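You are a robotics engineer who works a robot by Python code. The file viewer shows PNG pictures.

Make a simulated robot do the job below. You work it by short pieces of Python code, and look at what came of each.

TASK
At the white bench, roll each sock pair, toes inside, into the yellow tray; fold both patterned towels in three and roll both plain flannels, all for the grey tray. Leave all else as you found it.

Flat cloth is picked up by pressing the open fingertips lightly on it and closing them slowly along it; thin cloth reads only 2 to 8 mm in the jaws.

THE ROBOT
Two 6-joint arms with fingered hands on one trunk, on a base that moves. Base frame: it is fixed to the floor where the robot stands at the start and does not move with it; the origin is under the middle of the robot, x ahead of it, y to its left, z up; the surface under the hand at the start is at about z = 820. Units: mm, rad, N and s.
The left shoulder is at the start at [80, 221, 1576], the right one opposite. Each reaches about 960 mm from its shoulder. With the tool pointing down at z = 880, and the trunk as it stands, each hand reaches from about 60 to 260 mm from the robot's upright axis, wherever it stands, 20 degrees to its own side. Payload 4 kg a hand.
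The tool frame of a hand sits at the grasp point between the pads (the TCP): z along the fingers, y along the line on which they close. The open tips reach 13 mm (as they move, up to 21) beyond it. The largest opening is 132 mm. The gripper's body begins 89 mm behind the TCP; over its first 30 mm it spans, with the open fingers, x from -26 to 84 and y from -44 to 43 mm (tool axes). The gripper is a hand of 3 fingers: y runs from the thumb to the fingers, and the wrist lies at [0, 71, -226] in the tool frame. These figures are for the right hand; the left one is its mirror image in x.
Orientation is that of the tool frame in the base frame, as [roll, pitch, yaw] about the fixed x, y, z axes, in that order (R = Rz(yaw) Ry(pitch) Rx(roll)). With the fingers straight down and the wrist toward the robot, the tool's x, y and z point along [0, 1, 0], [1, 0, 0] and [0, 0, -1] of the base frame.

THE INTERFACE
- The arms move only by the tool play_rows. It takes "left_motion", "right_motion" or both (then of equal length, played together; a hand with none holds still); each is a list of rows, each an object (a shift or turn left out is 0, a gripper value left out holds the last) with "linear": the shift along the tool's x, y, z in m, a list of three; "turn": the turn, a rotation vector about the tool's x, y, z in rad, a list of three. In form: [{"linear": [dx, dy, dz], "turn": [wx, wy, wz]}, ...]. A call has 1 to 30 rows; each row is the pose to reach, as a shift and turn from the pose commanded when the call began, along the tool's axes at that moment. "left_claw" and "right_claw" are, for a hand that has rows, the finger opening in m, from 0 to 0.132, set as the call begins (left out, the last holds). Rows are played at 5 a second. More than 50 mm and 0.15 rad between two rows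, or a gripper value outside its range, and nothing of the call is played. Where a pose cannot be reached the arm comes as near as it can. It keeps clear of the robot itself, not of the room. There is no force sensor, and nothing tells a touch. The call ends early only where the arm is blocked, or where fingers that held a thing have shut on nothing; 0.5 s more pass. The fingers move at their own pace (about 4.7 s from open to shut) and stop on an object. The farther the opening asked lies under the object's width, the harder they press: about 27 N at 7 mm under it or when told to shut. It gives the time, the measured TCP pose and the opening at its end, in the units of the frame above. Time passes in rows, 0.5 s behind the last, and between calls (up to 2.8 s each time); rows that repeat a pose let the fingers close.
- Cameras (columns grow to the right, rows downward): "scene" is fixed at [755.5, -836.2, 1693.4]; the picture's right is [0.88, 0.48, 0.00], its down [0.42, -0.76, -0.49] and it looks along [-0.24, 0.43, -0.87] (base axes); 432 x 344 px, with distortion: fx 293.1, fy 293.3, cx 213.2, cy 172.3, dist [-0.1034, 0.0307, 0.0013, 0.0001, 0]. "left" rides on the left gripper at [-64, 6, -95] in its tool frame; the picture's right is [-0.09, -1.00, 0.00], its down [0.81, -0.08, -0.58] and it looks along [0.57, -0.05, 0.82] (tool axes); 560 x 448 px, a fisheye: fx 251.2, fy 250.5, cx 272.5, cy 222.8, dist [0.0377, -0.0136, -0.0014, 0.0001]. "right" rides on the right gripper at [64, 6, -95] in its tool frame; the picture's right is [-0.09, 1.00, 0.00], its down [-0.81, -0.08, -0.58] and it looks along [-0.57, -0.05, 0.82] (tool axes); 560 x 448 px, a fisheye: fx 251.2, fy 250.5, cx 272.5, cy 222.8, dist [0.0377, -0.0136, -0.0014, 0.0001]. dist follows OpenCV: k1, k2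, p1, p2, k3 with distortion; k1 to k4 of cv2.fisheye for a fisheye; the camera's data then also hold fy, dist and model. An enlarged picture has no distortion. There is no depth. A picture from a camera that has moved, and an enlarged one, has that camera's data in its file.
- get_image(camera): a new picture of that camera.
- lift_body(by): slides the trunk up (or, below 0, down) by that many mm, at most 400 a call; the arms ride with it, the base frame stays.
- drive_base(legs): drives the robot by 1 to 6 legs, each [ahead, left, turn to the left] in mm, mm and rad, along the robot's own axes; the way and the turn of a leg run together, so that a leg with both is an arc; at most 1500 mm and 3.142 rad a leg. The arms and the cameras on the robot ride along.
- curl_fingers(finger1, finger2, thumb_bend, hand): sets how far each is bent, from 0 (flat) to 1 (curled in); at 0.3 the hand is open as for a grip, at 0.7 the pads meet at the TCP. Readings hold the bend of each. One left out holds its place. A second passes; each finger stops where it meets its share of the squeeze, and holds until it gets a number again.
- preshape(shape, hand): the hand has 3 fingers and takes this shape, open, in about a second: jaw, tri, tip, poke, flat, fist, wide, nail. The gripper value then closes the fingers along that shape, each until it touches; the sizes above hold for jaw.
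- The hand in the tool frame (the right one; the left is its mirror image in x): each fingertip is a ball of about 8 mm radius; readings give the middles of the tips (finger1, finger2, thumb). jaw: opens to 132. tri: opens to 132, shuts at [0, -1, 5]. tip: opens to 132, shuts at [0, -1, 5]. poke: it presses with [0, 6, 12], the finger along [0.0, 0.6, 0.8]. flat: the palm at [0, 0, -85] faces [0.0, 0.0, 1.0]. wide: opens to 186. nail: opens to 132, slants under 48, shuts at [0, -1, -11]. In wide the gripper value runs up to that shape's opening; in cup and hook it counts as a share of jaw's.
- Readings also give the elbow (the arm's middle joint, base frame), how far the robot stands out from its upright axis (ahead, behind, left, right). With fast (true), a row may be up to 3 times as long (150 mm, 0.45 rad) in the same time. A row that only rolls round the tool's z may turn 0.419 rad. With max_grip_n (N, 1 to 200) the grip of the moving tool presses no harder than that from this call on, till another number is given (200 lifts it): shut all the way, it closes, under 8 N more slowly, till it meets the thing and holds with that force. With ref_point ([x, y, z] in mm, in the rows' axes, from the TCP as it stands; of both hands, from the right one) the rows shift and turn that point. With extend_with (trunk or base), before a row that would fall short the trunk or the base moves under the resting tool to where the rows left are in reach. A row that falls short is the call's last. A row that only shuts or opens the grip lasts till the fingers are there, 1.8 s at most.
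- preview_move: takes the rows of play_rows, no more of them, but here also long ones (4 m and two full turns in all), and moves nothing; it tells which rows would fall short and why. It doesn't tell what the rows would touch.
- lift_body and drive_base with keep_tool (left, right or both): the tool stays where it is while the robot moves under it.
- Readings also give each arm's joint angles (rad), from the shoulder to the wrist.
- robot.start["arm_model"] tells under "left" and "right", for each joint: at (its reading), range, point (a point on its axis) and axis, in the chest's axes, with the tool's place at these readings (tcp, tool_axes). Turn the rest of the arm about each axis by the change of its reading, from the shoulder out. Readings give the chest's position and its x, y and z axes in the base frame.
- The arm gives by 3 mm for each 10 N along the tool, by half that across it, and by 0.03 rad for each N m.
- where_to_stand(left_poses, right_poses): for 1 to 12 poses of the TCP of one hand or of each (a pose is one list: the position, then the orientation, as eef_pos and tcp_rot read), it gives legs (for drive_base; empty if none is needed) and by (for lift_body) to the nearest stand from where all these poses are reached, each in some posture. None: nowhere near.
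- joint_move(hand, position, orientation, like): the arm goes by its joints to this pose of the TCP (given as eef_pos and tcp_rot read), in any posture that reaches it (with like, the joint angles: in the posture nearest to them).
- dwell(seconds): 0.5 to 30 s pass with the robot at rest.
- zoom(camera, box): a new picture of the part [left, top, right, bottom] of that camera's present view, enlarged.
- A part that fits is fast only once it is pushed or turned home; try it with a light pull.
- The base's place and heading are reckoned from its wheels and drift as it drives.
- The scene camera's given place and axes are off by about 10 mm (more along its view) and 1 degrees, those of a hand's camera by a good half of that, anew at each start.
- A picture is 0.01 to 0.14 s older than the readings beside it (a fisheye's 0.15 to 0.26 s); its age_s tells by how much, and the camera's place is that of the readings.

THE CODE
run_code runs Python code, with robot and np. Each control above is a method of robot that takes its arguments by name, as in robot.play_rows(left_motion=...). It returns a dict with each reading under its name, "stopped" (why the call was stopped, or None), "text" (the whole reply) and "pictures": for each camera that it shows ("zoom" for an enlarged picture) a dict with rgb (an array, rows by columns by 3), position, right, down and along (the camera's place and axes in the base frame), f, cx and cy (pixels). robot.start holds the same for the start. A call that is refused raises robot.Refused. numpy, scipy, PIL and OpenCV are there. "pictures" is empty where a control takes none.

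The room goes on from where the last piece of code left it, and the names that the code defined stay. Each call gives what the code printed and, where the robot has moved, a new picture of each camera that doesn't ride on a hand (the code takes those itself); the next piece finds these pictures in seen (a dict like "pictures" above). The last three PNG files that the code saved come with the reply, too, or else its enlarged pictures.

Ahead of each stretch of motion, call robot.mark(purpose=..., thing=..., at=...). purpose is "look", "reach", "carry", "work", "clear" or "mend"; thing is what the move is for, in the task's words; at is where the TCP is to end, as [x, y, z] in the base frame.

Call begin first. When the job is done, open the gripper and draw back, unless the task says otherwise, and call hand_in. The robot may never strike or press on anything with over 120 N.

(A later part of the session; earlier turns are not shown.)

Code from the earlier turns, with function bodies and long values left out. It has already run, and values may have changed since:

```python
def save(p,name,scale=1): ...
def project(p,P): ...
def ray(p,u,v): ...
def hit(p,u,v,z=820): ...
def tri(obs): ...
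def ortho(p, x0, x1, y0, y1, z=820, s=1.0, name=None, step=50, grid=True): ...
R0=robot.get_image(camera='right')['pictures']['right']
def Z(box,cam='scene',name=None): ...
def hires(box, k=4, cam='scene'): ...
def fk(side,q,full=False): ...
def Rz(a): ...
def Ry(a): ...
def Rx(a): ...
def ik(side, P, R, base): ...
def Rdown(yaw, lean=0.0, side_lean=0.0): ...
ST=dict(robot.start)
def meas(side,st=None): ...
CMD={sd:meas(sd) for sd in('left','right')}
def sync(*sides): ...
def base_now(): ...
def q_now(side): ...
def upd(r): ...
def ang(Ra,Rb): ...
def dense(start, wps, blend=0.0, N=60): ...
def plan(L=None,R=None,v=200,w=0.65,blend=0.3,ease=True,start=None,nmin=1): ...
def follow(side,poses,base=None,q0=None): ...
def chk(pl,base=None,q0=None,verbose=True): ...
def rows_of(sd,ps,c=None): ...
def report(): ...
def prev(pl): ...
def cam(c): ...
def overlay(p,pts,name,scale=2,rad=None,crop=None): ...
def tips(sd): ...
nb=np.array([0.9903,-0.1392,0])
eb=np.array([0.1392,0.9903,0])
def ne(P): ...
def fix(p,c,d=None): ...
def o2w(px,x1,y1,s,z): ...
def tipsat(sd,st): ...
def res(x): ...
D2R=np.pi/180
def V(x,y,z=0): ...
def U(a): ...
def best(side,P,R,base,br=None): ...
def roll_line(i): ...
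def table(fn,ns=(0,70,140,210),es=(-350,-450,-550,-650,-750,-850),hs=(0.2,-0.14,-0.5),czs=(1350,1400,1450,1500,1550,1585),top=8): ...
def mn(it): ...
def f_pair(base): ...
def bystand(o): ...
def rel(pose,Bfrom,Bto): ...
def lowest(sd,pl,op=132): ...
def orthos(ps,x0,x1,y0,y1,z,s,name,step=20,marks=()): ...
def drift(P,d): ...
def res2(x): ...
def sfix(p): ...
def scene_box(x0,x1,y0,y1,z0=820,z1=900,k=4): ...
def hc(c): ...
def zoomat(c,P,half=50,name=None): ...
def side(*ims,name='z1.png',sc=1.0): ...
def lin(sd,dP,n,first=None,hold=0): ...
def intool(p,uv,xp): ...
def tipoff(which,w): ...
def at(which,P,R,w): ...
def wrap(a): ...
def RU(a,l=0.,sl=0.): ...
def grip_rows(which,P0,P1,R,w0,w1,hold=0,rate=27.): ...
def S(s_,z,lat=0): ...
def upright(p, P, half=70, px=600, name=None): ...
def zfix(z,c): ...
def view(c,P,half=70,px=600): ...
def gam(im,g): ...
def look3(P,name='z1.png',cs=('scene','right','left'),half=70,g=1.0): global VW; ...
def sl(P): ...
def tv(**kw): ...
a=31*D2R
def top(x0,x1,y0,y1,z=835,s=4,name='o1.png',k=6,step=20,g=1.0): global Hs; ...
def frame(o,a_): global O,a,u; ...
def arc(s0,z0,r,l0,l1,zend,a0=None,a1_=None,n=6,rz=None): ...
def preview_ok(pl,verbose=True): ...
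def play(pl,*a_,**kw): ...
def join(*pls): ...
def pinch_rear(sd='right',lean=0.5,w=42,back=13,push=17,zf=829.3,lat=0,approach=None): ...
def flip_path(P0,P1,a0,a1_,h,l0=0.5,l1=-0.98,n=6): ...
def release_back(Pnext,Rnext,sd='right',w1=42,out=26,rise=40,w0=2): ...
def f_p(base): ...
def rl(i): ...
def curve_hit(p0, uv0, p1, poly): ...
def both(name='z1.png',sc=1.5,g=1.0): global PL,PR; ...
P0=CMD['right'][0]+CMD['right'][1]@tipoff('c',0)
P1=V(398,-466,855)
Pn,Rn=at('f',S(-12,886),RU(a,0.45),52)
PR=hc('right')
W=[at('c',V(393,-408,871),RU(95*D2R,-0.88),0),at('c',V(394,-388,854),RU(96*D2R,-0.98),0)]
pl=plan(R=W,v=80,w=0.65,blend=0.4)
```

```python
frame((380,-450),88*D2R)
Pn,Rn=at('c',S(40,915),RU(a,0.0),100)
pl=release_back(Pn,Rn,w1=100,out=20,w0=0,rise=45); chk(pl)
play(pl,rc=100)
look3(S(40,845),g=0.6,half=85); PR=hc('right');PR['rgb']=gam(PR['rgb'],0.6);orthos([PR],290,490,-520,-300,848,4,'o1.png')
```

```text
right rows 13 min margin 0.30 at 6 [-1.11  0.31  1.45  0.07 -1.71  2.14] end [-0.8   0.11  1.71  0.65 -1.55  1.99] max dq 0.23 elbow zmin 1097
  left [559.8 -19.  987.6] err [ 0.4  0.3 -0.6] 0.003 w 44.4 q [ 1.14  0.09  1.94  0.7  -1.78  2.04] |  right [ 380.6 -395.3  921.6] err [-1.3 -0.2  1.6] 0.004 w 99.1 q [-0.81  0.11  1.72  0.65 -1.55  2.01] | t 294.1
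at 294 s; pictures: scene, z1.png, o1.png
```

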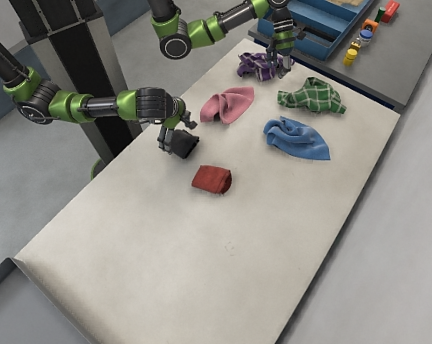

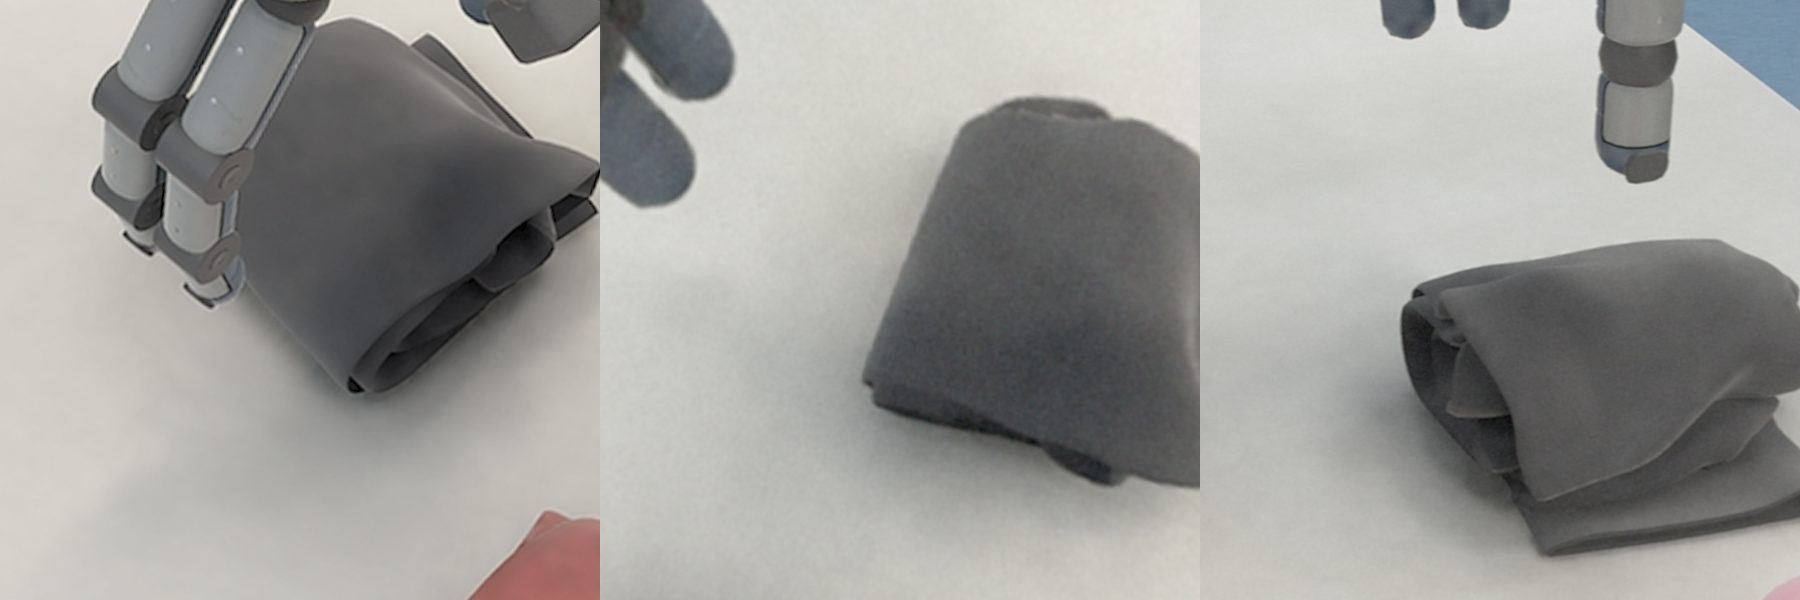

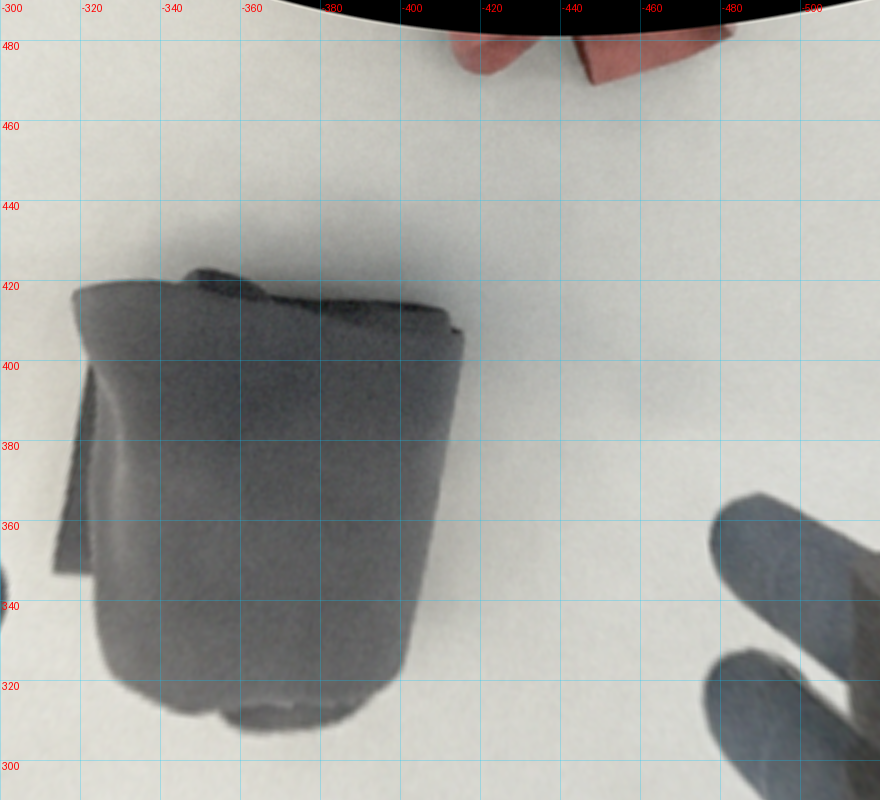

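```python
a=86*D2R; C=V(370,-364,0); R_=RU(a,0.0)
robot.mark(purpose='reach',thing='black sock roll',at=[370,-364,835])
pl=plan(R=[(C+V(0,0,890),R_),(C+V(0,0,834),R_)],v=110); chk(pl); play(pl,rc=112)
P,R=CMD['right']; play({'right':[(P,R)]*15},rc=26)
look3(C+V(0,0,850),'z0.png',g=0.6,half=85)
robot.mark(purpose='carry',thing='black sock roll to the yellow tray',at=[690,-1150,870])
pl=plan(R=[(C+V(0,0,920),R_)],v=110); play(pl)
look3(C+V(0,0,920),g=0.6,half=85)
```

```text
right rows 8 min margin 0.46 at 0 [-0.81  0.11  1.7   0.65 -1.54  2.  ] end [-0.89  0.1   1.47  0.64 -1.29  1.94] max dq 0.06 elbow zmin 1095
  left [559.7 -19.1 987.6] err [ 0.3  0.2 -0.6] 0.003 w 44.4 q [ 1.14  0.09  1.94  0.7  -1.78  2.04] |  right [ 369.5 -363.9  835.3] err [-0.5  0.1  1.3] 0.004 w 110.9 q [-0.89  0.1   1.48  0.65 -1.28  1.95] | t 296.1
  left [559.7 -19.1 987.6] err [ 0.3  0.2 -0.6] 0.003 w 44.4 q [ 1.14  0.09  1.94  0.7  -1.78  2.04] |  right [ 369.5 -364.   835.4] err [-0.5  0.   1.4] 0.004 w 16.8 q [-0.89  0.1   1.48  0.65 -1.28  1.95] | t 300.5
  left [559.8 -19.1 987.6] err [ 0.4  0.2 -0.6] 0.002 w 44.4 q [ 1.14  0.09  1.94  0.7  -1.78  2.04] |  right [ 369.  -364.4  921.5] err [-1.  -0.4  1.5] 0.004 w 16.8 q [-0.89  0.11  1.72  0.62 -1.48  2.09] | t 302.6
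at 303 s; pictures: scene, z0.png, z1.png
```

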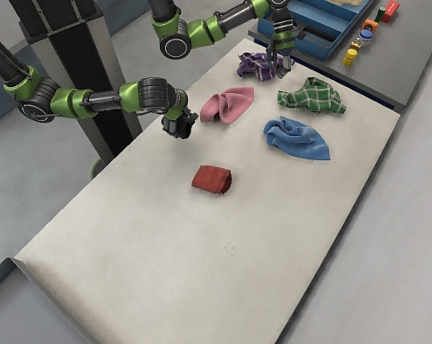

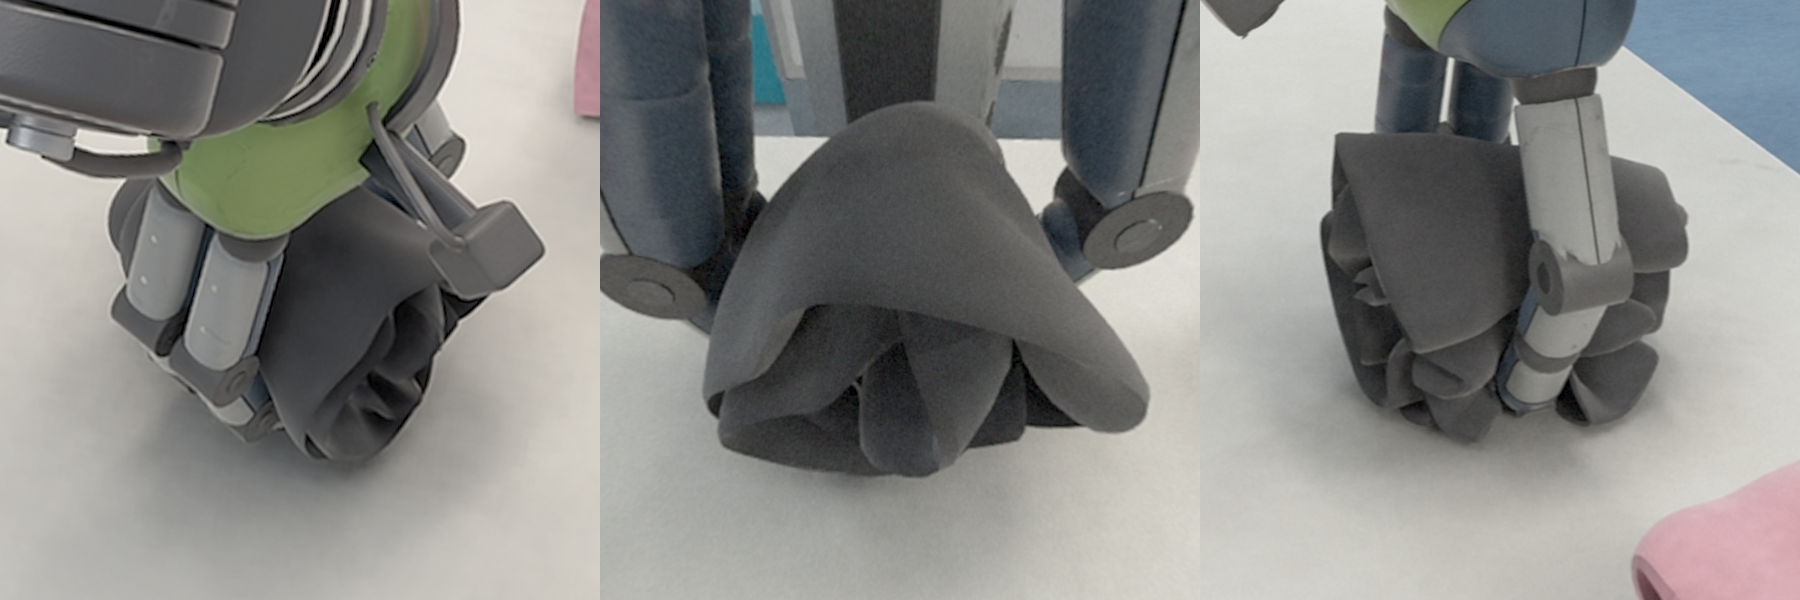

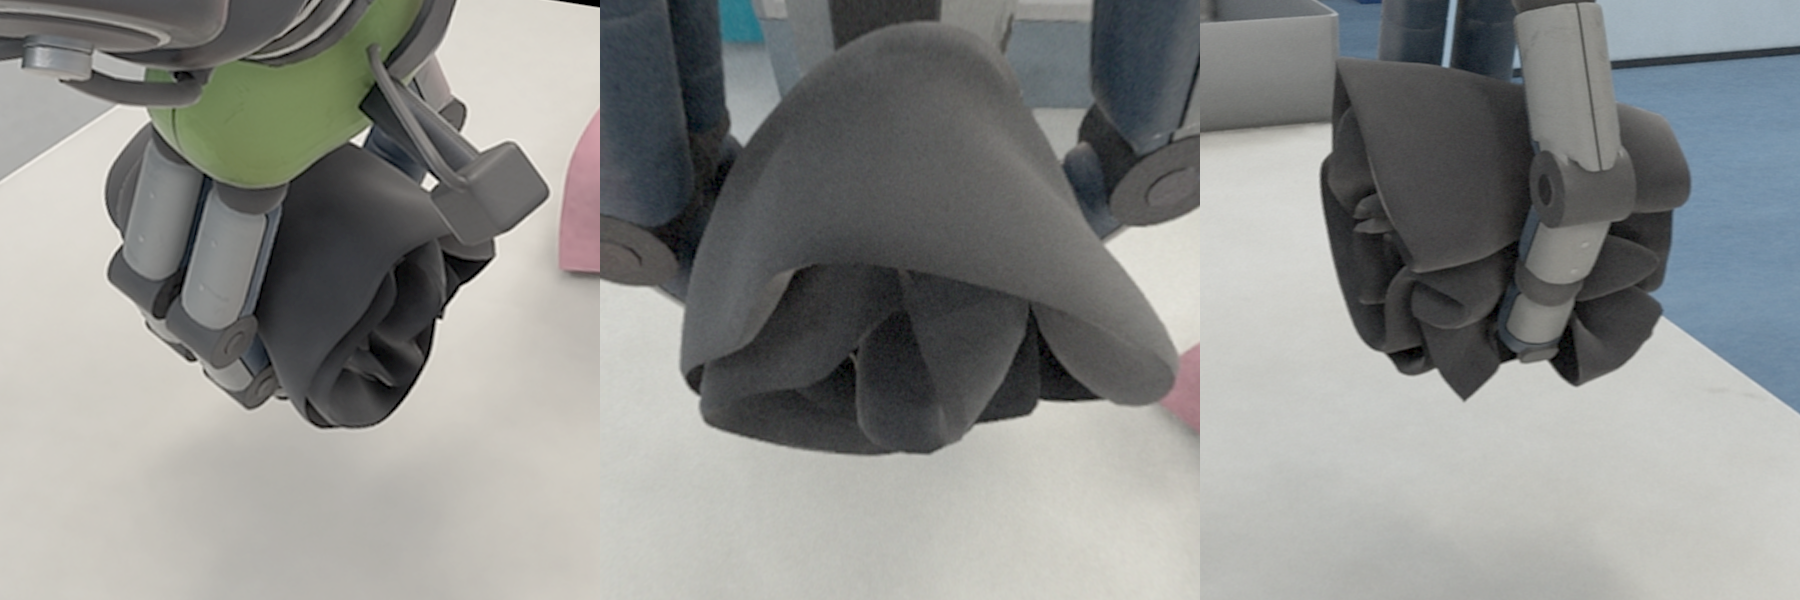

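```python
Rc=fix(R0,'right')
def P3(px,z): X=hit(Rc,px[0]/3,px[1]/3,z); return X
for nm,px in {'grey bottom far':(1032,1142),'grey bottom mid':(700,1135),'yellow bottom near':(1048,1138)}.items():
    X=P3(px,820); print(nm,X.round(),ne(X))
for z in(890,900,910,920,940,960):
    print(z,'grey rim near-left',ne(P3((1040,1213),z)),'grey rim back',ne(P3((975,1283),z)),'yellow rim front',ne(P3((1078,1245),z)),'yellow rim back',ne(P3((968,1305),z)))
va=view('left',V(550,-1080,860),330,800); vb=view('right',V(550,-1080,860),330,800); side(va,vb)
```

```text
grey bottom far [  585. -1056.   820.] [ 727. -965.]
grey bottom mid [ 330. -991.  820.] [ 465. -936.]
yellow bottom near [  598. -1052.   820.] [ 738. -958.]
890 grey rim near-left [ 712. -930.] grey rim back [  738. -1262.] yellow rim front [  798. -1092.] yellow rim back [  777. -1477.]
900 grey rim near-left [ 698. -887.] grey rim back [  722. -1194.] yellow rim front [  777. -1036.] yellow rim back [  758. -1393.]
910 grey rim near-left [ 683. -844.] grey rim back [  706. -1126.] yellow rim front [ 756. -981.] yellow rim back [  739. -1308.]
920 grey rim near-left [ 669. -801.] grey rim back [  689. -1057.] yellow rim front [ 735. -926.] yellow rim back [  719. -1223.]
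940 grey rim near-left [ 640. -715.] grey rim back [ 656. -921.] yellow rim front [ 693. -815.] yellow rim back [  681. -1054.]
960 grey rim near-left [ 611. -629.] grey rim back [ 624. -784.] yellow rim front [ 652. -704.] yellow rim back [ 642. -884.]
at 303 s; pictures: z1.png
```

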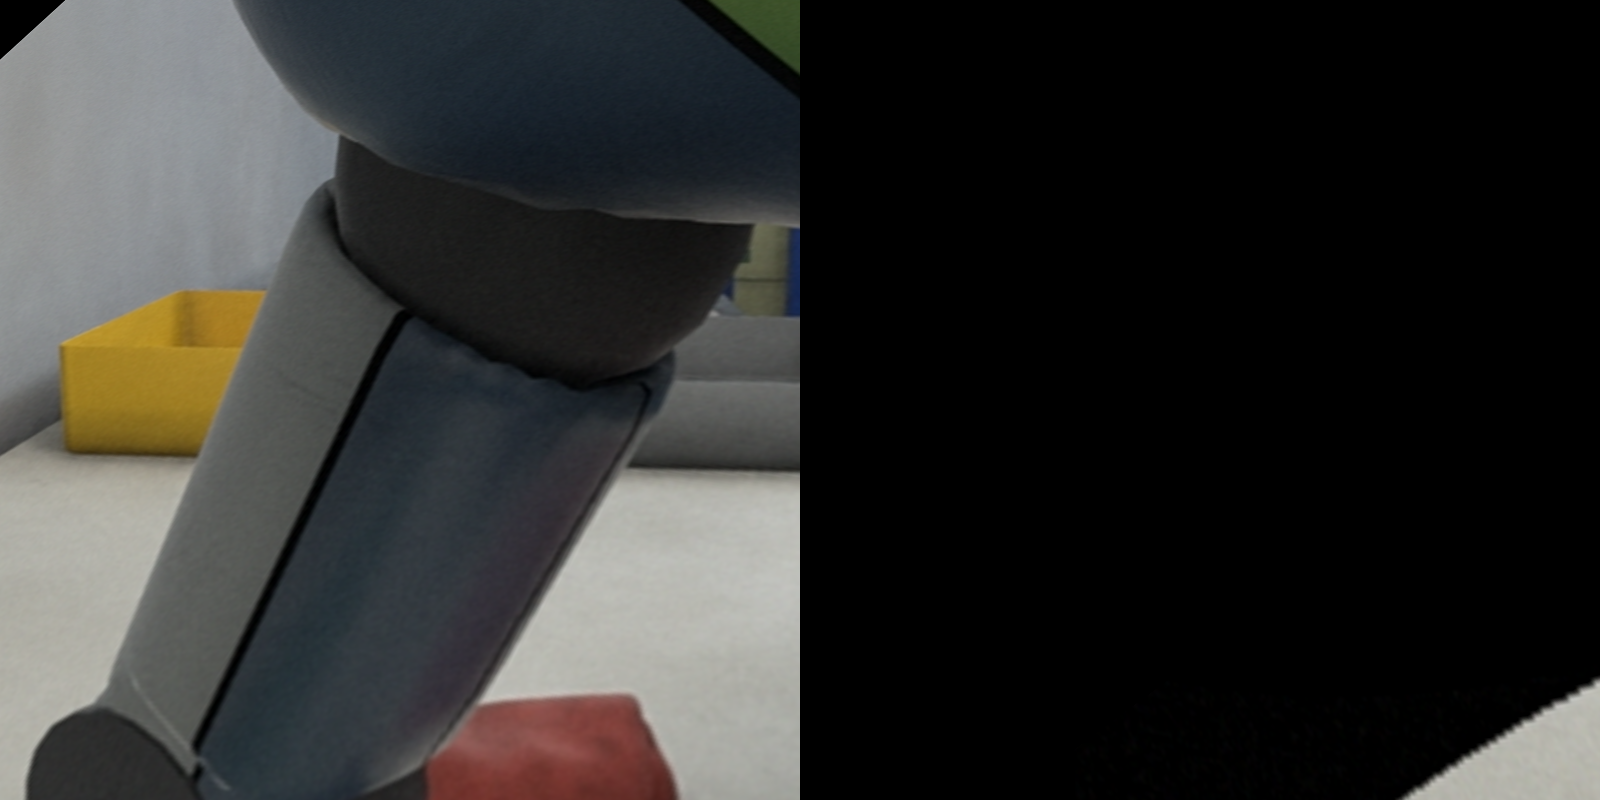

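```python
def NE(n,e,z=0): return nb*n+eb*e+V(0,0,z)
HB=-8*D2R
def f_t(b_): return min(max(best('right',NE(850,-1195,842),Rdown(HB+y*D2R),b_) for y in(-90,-110,-130)),best('left',NE(850,-1055,842),Rdown(HB+90*D2R),b_))
o=table(f_t,ns=(200,230,250),es=(-750,-800,-850,-900,-950),hs=(-0.14,-0.3,-0.49,-0.7),czs=(1400,1465,1500),top=12)
Cr=V(531,-447,0); ar=98*D2R
pl=join(plan(R=[(V(420,-560,985),RU(70*D2R)),(V(400,-740,1000),RU(50*D2R))],v=200),plan(L=[(V(600,-250,975),Rdown(115*D2R)),(Cr+V(0,0,915),Rdown(ar))],v=170))
chk(pl)
robot.mark(purpose='reach',thing='red sock roll',at=[531,-447,835])
play(pl,lc=105)
PL=hc('left'); orthos([PL],430,630,-550,-350,850,4,'o1.png')
```

```text
[   0.72  250.   -950.     -0.3  1465.  ]
   [   0.7   250.   -850.     -0.49 1400.  ]
   [   0.7   230.   -900.     -0.49 1400.  ]
   [   0.69  200.   -950.     -0.3  1400.  ]
   [   0.69  230.   -950.     -0.3  1400.  ]
   [   0.68  250.   -900.     -0.49 1400.  ]
   [   0.68  230.   -900.     -0.3  1400.  ]
   [   0.67  250.   -950.     -0.3  1400.  ]
   [   0.65  250.   -900.     -0.3  1400.  ]
   [   0.64  250.   -950.     -0.14 1400.  ]
   [   0.64  250.   -800.     -0.49 1400.  ]
   [   0.62  230.   -950.     -0.49 1400.  ]
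right rows 16 min margin 0.20 at 12 [-0.01  0.18  1.87  0.7  -1.8   2.04] end [-0.01  0.18  1.87  0.7  -1.8   2.04] max dq 0.09 elbow zmin 1095
left rows 16 min margin 0.23 at 0 [ 1.11  0.08  1.95  0.7  -1.77  2.05] end [ 0.02 -0.01  1.84  0.56 -1.41  2.21] max dq 0.09 elbow zmin 1089
  left [ 531.2 -447.3  913.8] err [ 0.2 -0.3 -1.2] 0.006 w 105.1 q [ 0.03 -0.02  1.85  0.56 -1.41  2.21] |  right [ 399.7 -741.2 1000.2] err [-0.3 -1.2  0.2] 0.008 w 16.8 q [-0.01  0.17  1.88  0.71 -1.8   2.04] | t 306.4
at 306 s; pictures: scene, o1.png
```

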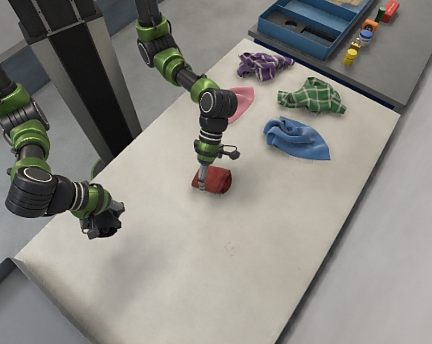

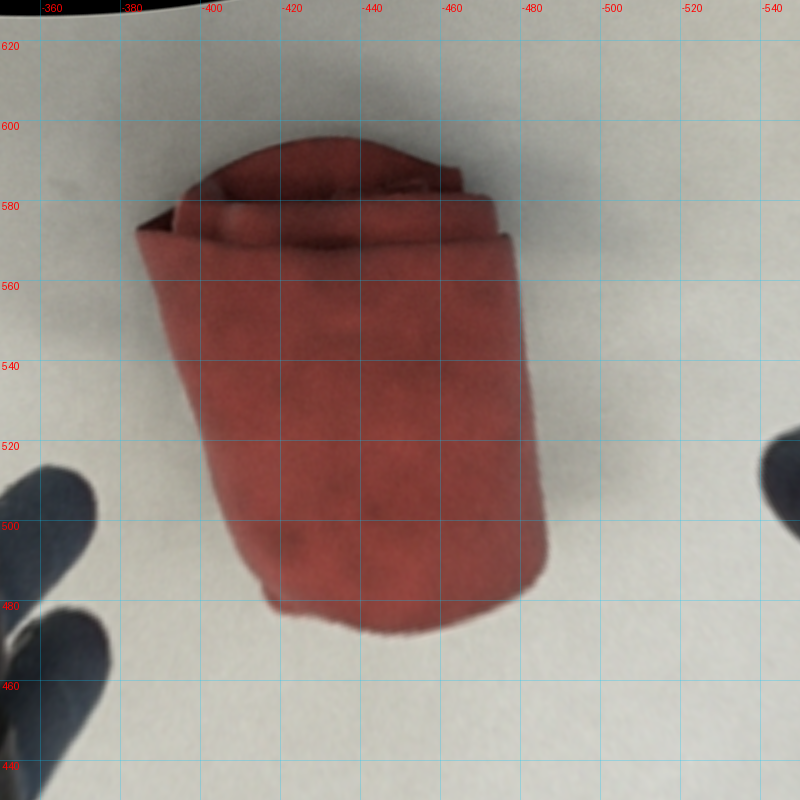

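```python
Cr=V(530,-442,0); R_=Rdown(101*D2R)
play(plan(L=[(Cr+V(0,0,885),R_),(Cr+V(0,0,837),R_)],v=110),quiet=True)
P,R=CMD['left']; play({'left':[(P,R)]*11},lc=42)
robot.mark(purpose='carry',thing='both sock rolls to the yellow tray',at=NE(850,-1055,845).tolist())
play(plan(L=[(Cr+V(0,0,900),R_)],v=100))
look3(Cr+V(0,0,905),half=85,cs=('scene','left','right'))
for y in(-90,-110,-130,-150):
  for B in[(230,-900,-0.49),(230,-880,-0.49),(240,-900,-0.4)]:
    b=NE(B[0],B[1]); b_=(b[0],b[1],B[2],1465); print(y,B,[round(best('right',NE(850,-1195,z),Rdown(HB+y*D2R),b_),2) for z in(842,1000)],[round(best('left',NE(850,-1055,z),Rdown(HB+90*D2R),b_),2) for z in(842,1000)])
```

```text
left [ 530.  -441.6  835.3] err [ 0.   0.4 -1.7] 0.004 w 23.8 q [ 0.04 -0.04  1.64  0.58 -1.2   2.12] |  right [ 399.8 -741.3 1000.1] err [-0.2 -1.3  0.1] 0.008 w 16.8 q [-0.01  0.17  1.88  0.71 -1.8   2.04] | t 311.9
  left [ 530.1 -442.3  898.5] err [ 0.1 -0.3 -1.5] 0.004 w 24.0 q [ 0.03 -0.04  1.82  0.55 -1.36  2.22] |  right [ 399.9 -741.3 1000.1] err [-0.1 -1.3  0.1] 0.008 w 16.8 q [-0.01  0.17  1.88  0.71 -1.8   2.04] | t 314.0
-90 (230, -900, -0.49) [-1, np.float64(0.22)] [np.float64(0.74), np.float64(0.49)]
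-90 (230, -880, -0.49) [-1, np.float64(0.22)] [np.float64(0.67), np.float64(0.52)]
-90 (240, -900, -0.4) [-1, np.float64(0.14)] [np.float64(0.66), np.float64(0.51)]
-110 (230, -900, -0.49) [-1, np.float64(0.39)] [np.float64(0.74), np.float64(0.49)]
-110 (230, -880, -0.49) [-1, np.float64(0.38)] [np.float64(0.67), np.float64(0.52)]
-110 (240, -900, -0.4) [np.float64(0.41), np.float64(0.32)] [np.float64(0.66), np.float64(0.51)]
-130 (230, -900, -0.49) [np.float64(0.33), np.float64(0.55)] [np.float64(0.74), np.float64(0.49)]
-130 (230, -880, -0.49) [np.float64(0.26), np.float64(0.54)] [np.float64(0.67), np.float64(0.52)]
-130 (240, -900, -0.4) [np.float64(0.62), np.float64(0.5)] [np.float64(0.66), np.float64(0.51)]
-150 (230, -900, -0.49) [np.float64(0.53), np.float64(0.55)] [np.float64(0.74), np.float64(0.49)]
-150 (230, -880, -0.49) [np.float64(0.5), np.float64(0.59)] [np.float64(0.67), np.float64(0.52)]
-150 (240, -900, -0.4) [np.float64(0.75), np.float64(0.54)] [np.float64(0.66), np.float64(0.51)]
at 314 s; pictures: scene, z1.png
```

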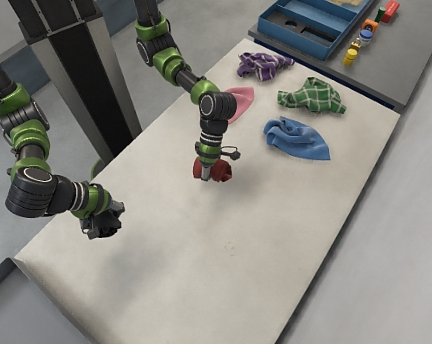

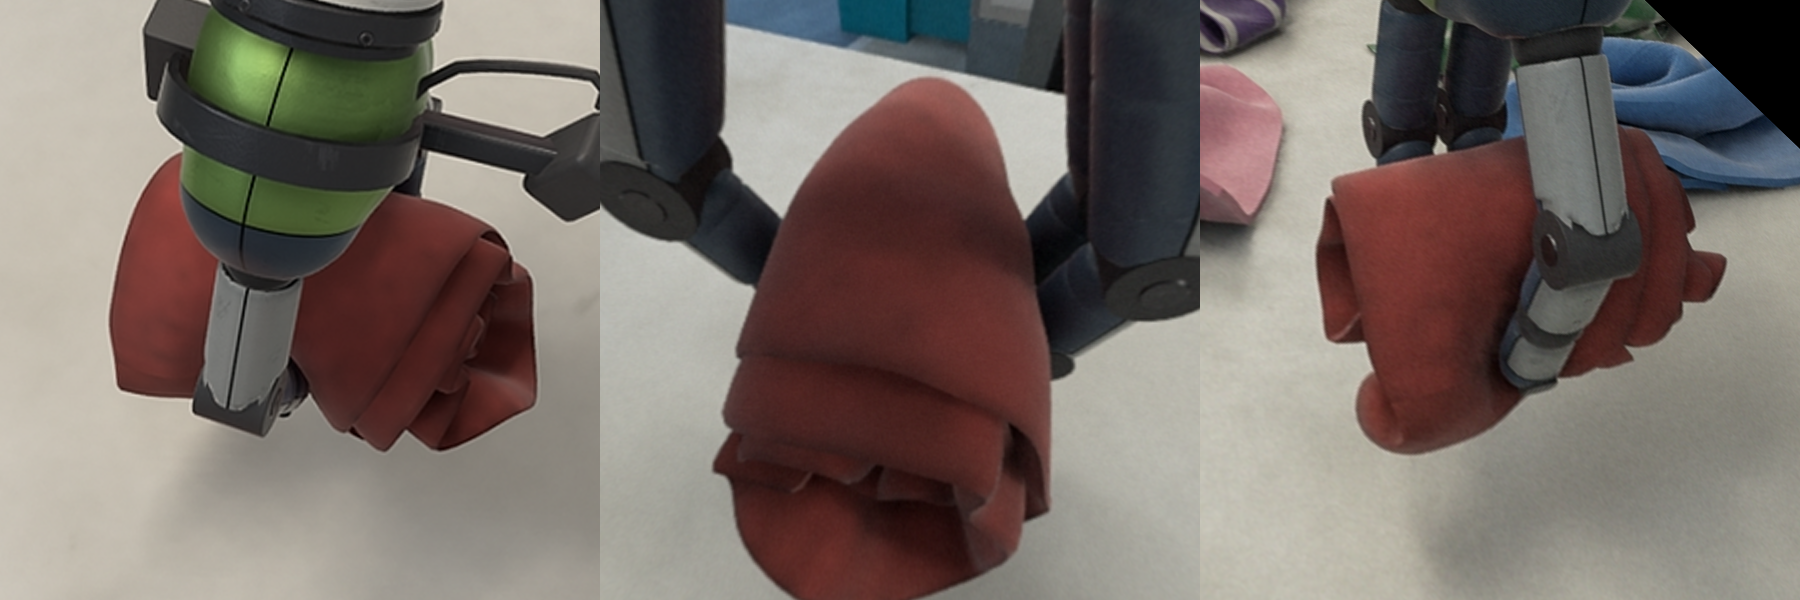

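```python
def drive_to(n_,e_,h,**kw):
    x_,y_,h_=ST['robot x, y, heading']; d=NE(n_,e_)-V(x_,y_); dh=h-h_
    k=1 if abs(dh)<1e-4 else (dh/2)/np.sin(dh/2); c=Rz(-h_-dh/2)@d*k
    r=upd(robot.drive_base(legs=[[float(c[0]),float(c[1]),float(dh)]],**kw)); sync()
    print('drive',c.round(),r['stopped'],ST['robot x, y, heading'],ne(V(*ST['robot x, y, heading'][:2])),ST['time'])
play(plan(L=[(V(570,-470,1000),Rdown(85*D2R))],v=180))
drive_to(240,-890,-0.4); report()
both()
orthos([PL,PR],450,950,-1450,-900,912,1.5,'o1.png',step=50)
```

```text
left [ 570.4 -470.7  998.1] err [ 0.4 -0.7 -1.9] 0.005 w 24.0 q [ 0.04  0.2   1.84  0.65 -1.71  2.14] |  right [ 399.8 -741.2 1000.2] err [-0.2 -1.2  0.2] 0.008 w 16.8 q [-0.01  0.17  1.88  0.71 -1.8   2.04] | t 315.5
drive [ 330. -453.    0.] None [112.7, -924.1, -0.405] [ 240. -899.] 334.2
  left [ 680.9 -976.   998.2] err [0. 0. 0.] 0.000 w 24.0 q [ 0.04  0.2   1.84  0.65 -1.71  2.14] |  right [  535.7 -1261.   1000.2] err [0. 0. 0.] 0.000 w 16.8 q [-0.01  0.17  1.88  0.71 -1.8   2.04] | t 334.2
at 334 s; pictures: scene, z1.png, o1.png
```

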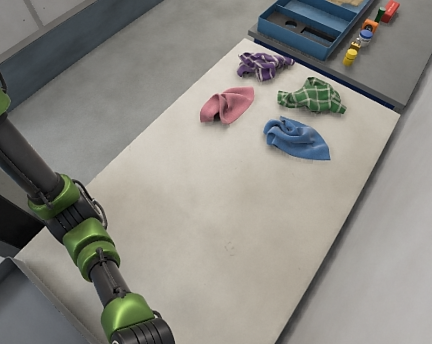

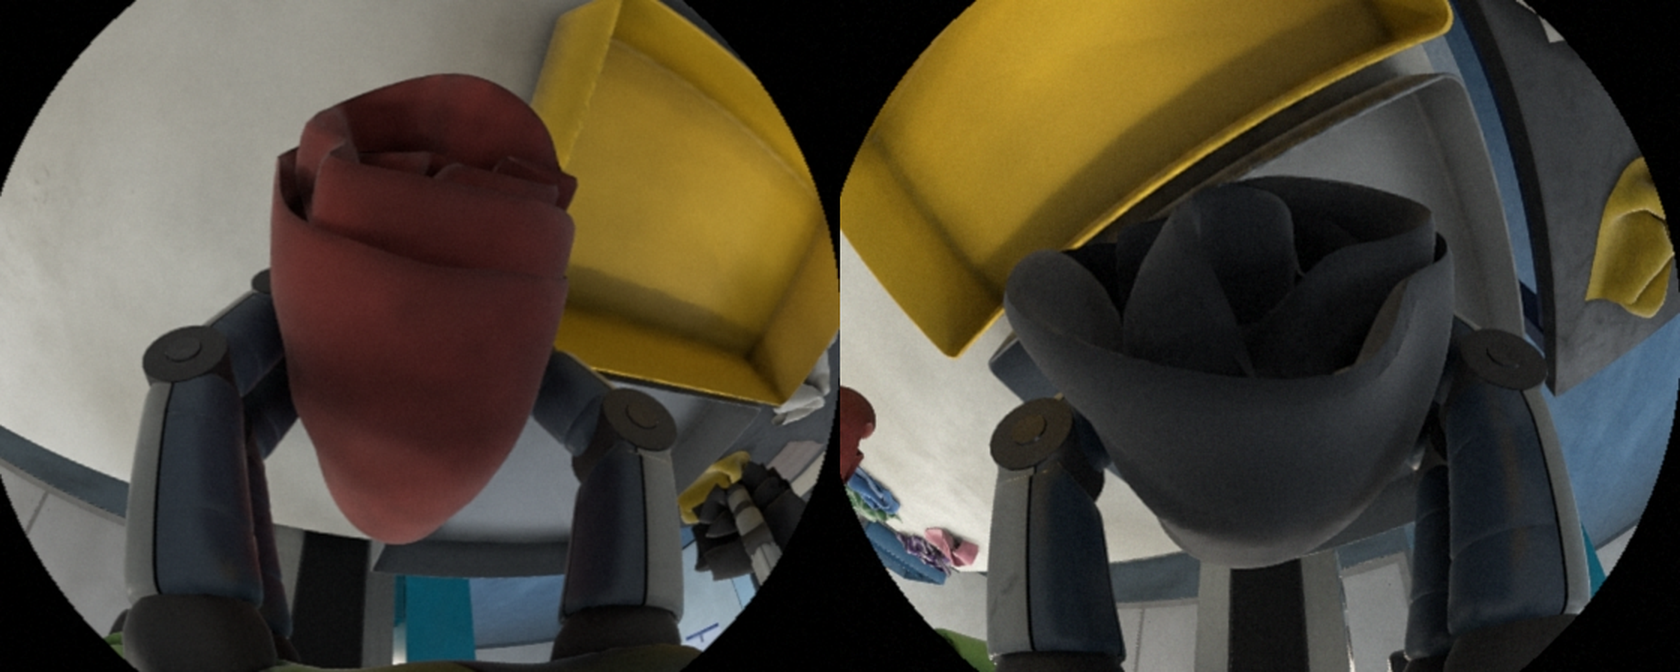

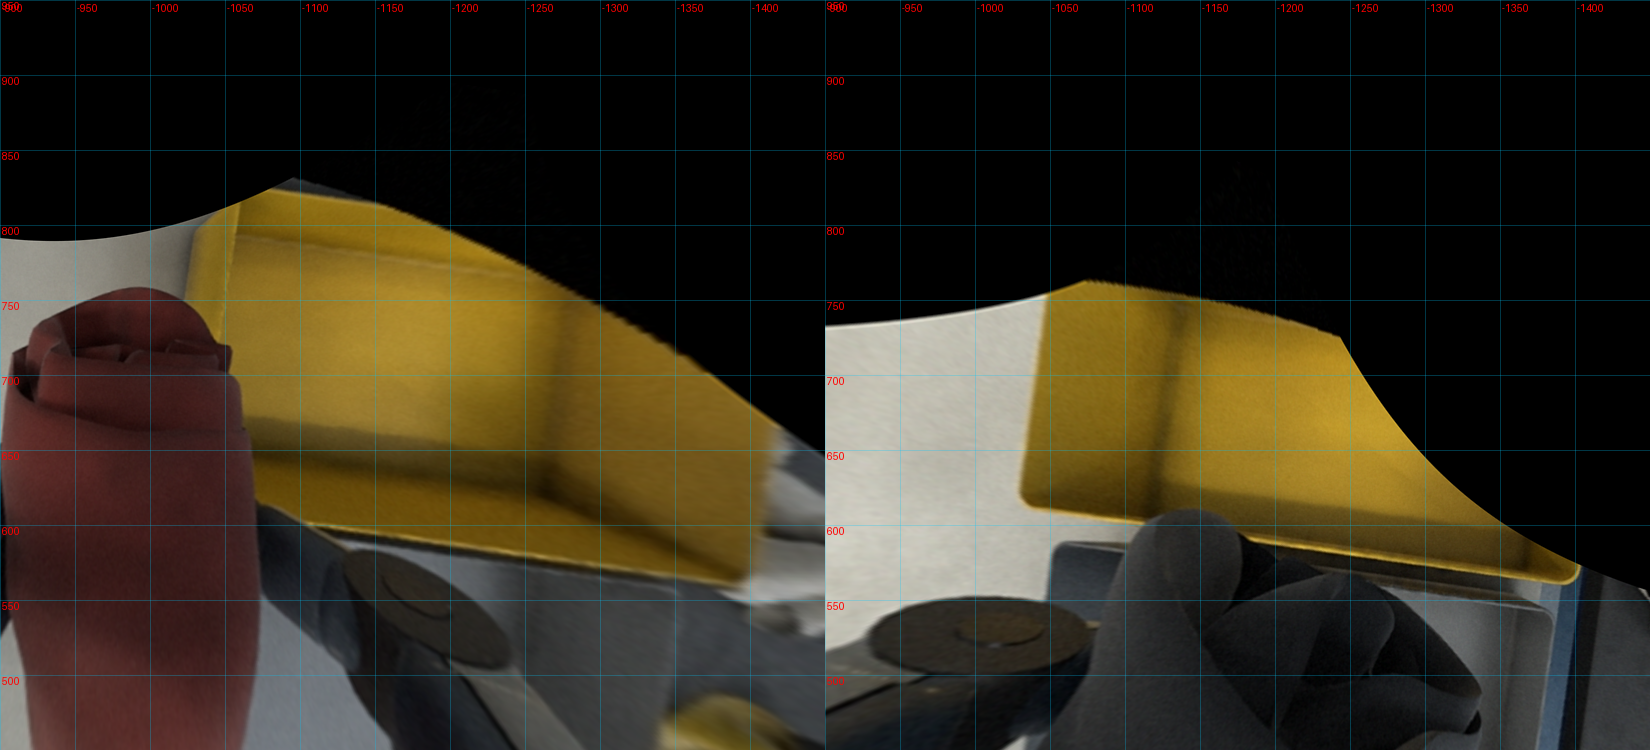

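```python
RLt=Rdown(HB+90*D2R);RRt=Rdown(HB-115*D2R)
tl=NE(853,-1030);tr=NE(853,-1212)
pl=plan(L=[(tl+V(0,0,990),RLt),(tl+V(0,0,900),RLt),(tl+V(0,0,841),RLt)],R=[(tr+V(0,0,990),RRt),(tr+V(0,0,900),RRt),(tr+V(0,0,841),RRt)],v=140,blend=0.25); chk(pl)
play(pl); both('z0.png',g=0.8)
pl={sd:[CMD[sd]]*13 for sd in CMD}
robot.mark(purpose='clear',thing='sock rolls in the yellow tray',at=(tr+V(0,0,990)).tolist())
play(pl,lc=98,rc=104); both(g=0.8)
```

```text
left rows 14 min margin 0.30 at 0 [ 0.03  0.21  1.83  0.65 -1.7   2.15] end [-0.23  0.47  0.97  0.67 -1.16  1.88] max dq 0.09 elbow zmin 1105
right rows 14 min margin 0.21 at 0 [-0.01  0.19  1.85  0.71 -1.8   2.03] end [-0.01  0.65  0.66  0.73 -1.26  1.54] max dq 0.13 elbow zmin 1104
  left [  701.6 -1139.6   841.3] err [ 0.3 -0.9  0.3] 0.004 w 24.0 q [-0.23  0.46  1.    0.67 -1.17  1.88] |  right [  676.2 -1318.5   841.5] err [0.2 0.5 0.5] 0.003 w 16.8 q [-0.01  0.63  0.72  0.72 -1.28  1.56] | t 338.3
  left [  701.6 -1139.5   841.3] err [ 0.3 -0.8  0.3] 0.004 w 97.9 q [-0.23  0.46  1.    0.67 -1.17  1.88] |  right [  676.1 -1318.4   841.5] err [0.1 0.6 0.5] 0.003 w 102.7 q [-0.01  0.63  0.72  0.72 -1.28  1.56] | t 341.9
at 342 s; pictures: scene, z0.png, z1.png
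```

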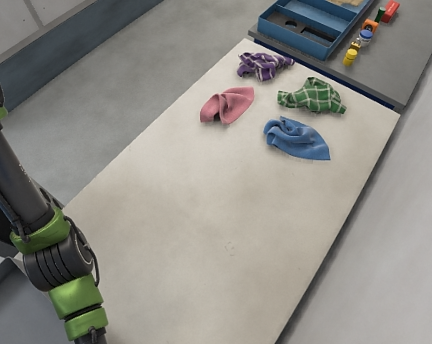

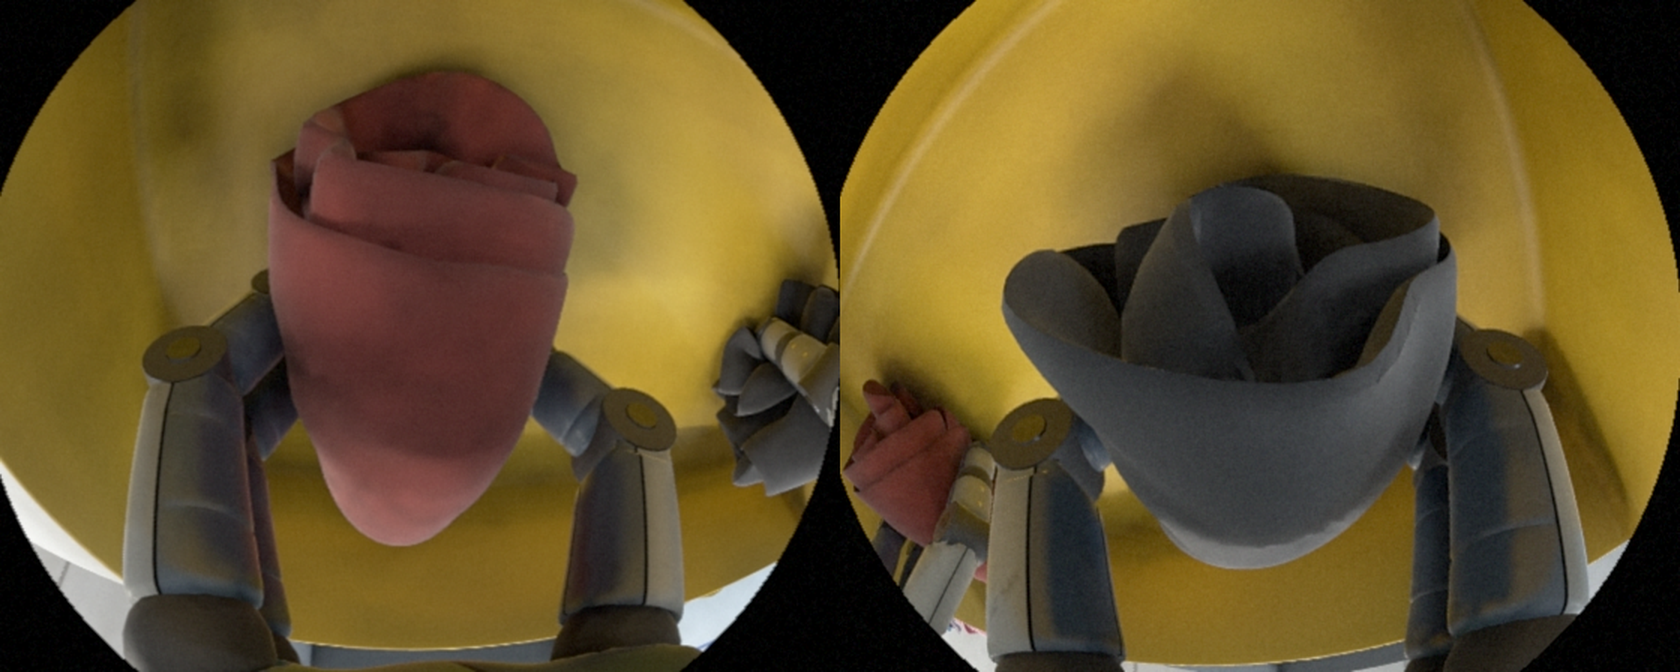

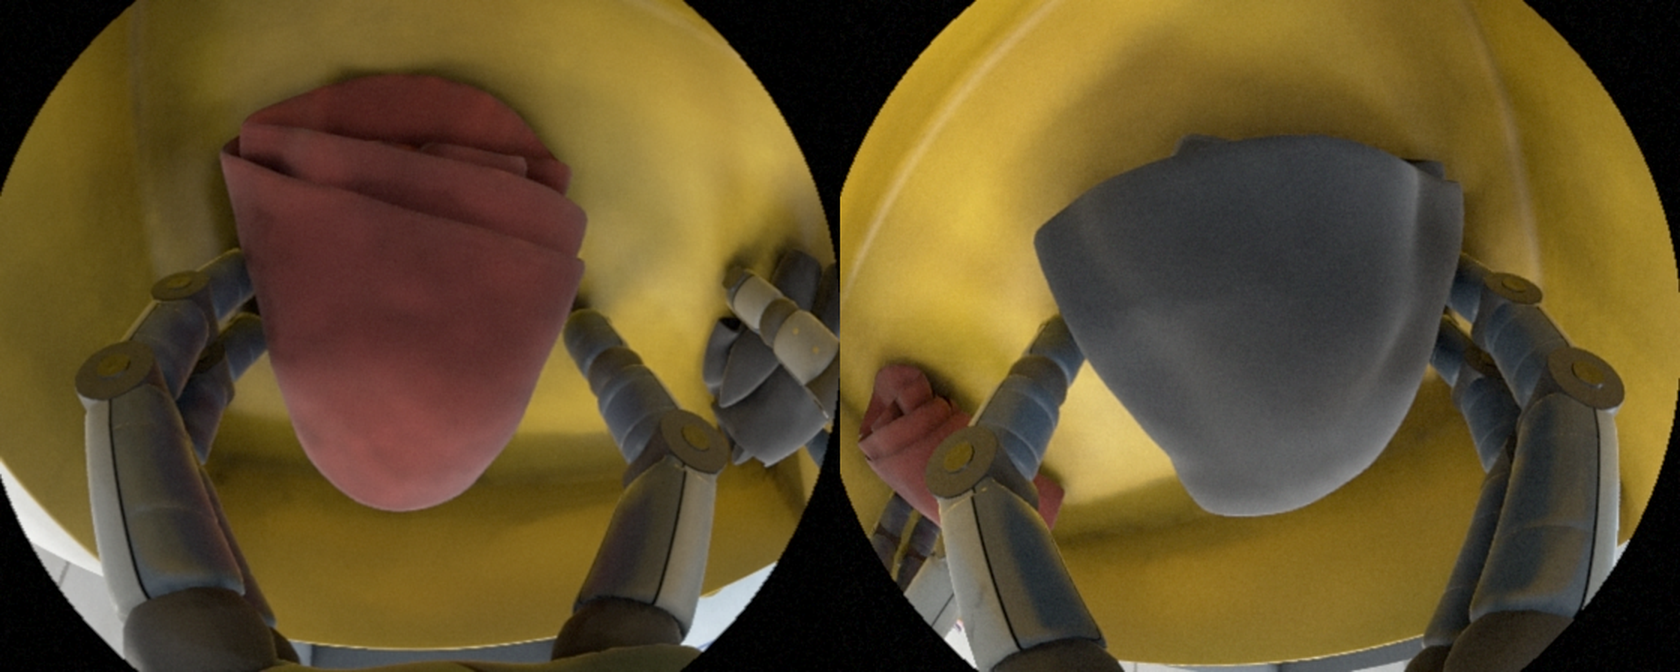

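```python
pl=plan(L=[(tl+V(0,0,940),RLt)],R=[(tr+V(0,0,940),RRt)],v=110)
play(pl); both(g=0.8)
side(*[gam(view(c,P+V(0,0,845),75,450)['rgb'],0.7) for c,P in(('left',tl),('right',tl),('left',tr),('right',tr))],name='z2.png')
```

```text
left [  701.  -1139.4   940.1] err [-0.3 -0.7  0.1] 0.004 w 97.9 q [-0.23  0.44  1.32  0.61 -1.41  2.07] |  right [  676.5 -1318.7   940.4] err [0.5 0.3 0.4] 0.003 w 102.7 q [-0.01  0.56  1.12  0.69 -1.54  1.78] | t 344.0
at 344 s; pictures: scene, z1.png, z2.png
```

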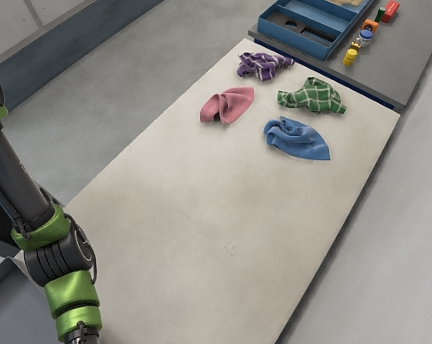

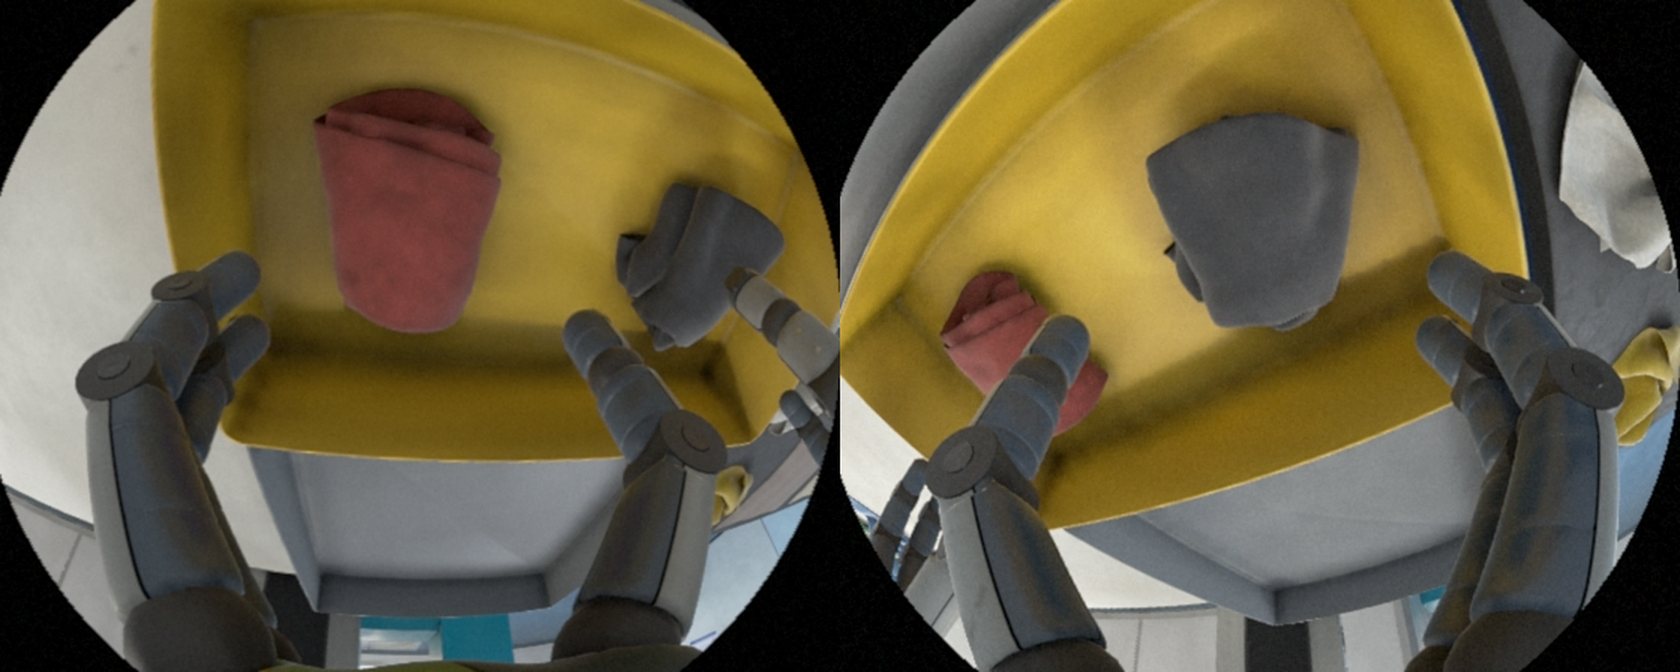

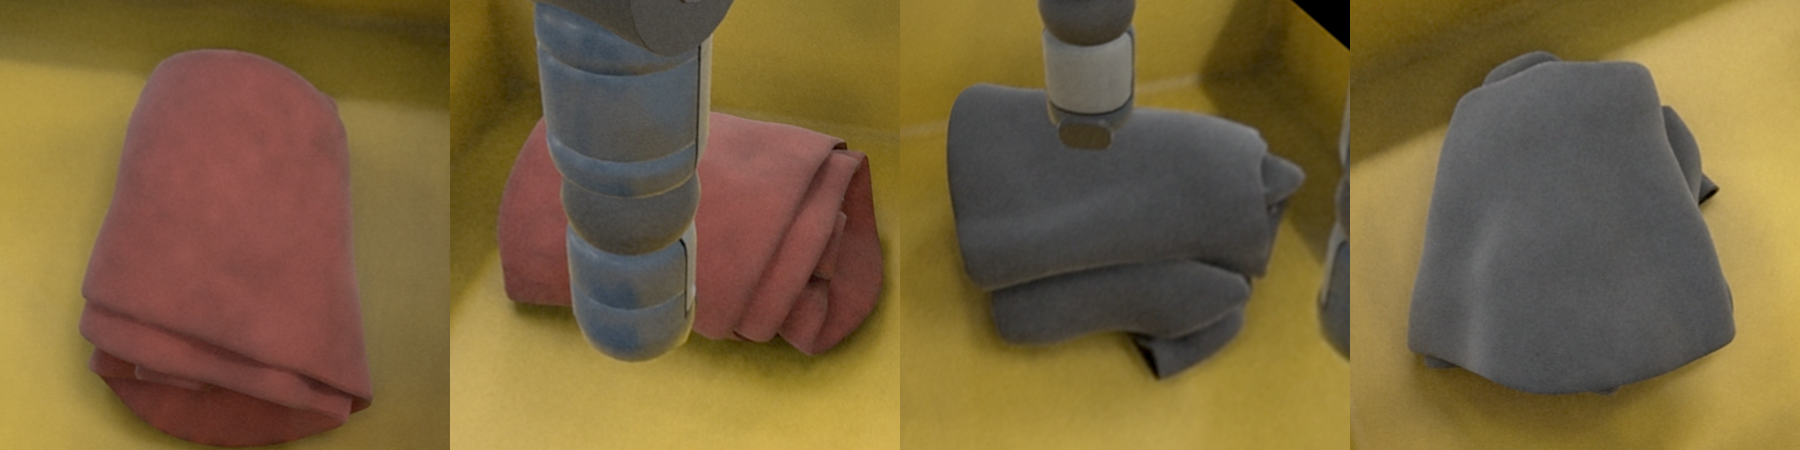

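```python
X,e=tri([(PL,317/1.5,611/1.5),(PR,(1277-840)/1.5,623/1.5)]); print('rim near-left',X.round(),ne(X),e)
X,e=tri([(PL,324/1.5,573/1.5),(PR,(1274-840)/1.5,588/1.5)]); print('floor near-left',X.round(),ne(X),e)
for z in(885,890): print(z,ne(hit(PL,317/1.5,611/1.5,z)),ne(hit(PL,552/1.5,606/1.5,z)),ne(hit(PL,247/1.5,447/1.5,z)))
print(ne(hit(PL,543/1.5,574/1.5,824)),ne(hit(PL,324/1.5,573/1.5,824)))
HT=scene_box(300,900,-250,300,820,900,k=6)
side(upright(HT,V(690,105,850),160,900),upright(HT,V(460,160,850),150,900),name='z1.png')
```

```text
rim near-left [ 157. -968.  891.] [ 290. -937.] [np.float64(0.6183430332898022), np.float64(0.6183430332898315)]
floor near-left [ 175. -977.  831.] [ 309. -943.] [np.float64(0.2156834184146814), np.float64(0.2156834184146076)]
885 [ 259. -932.] [  267. -1325.] [ 710. -931.]
890 [ 281. -935.] [  289. -1314.] [ 717. -935.]
[  275. -1316.] [ 287. -940.]
at 344 s; pictures: z1.png
```

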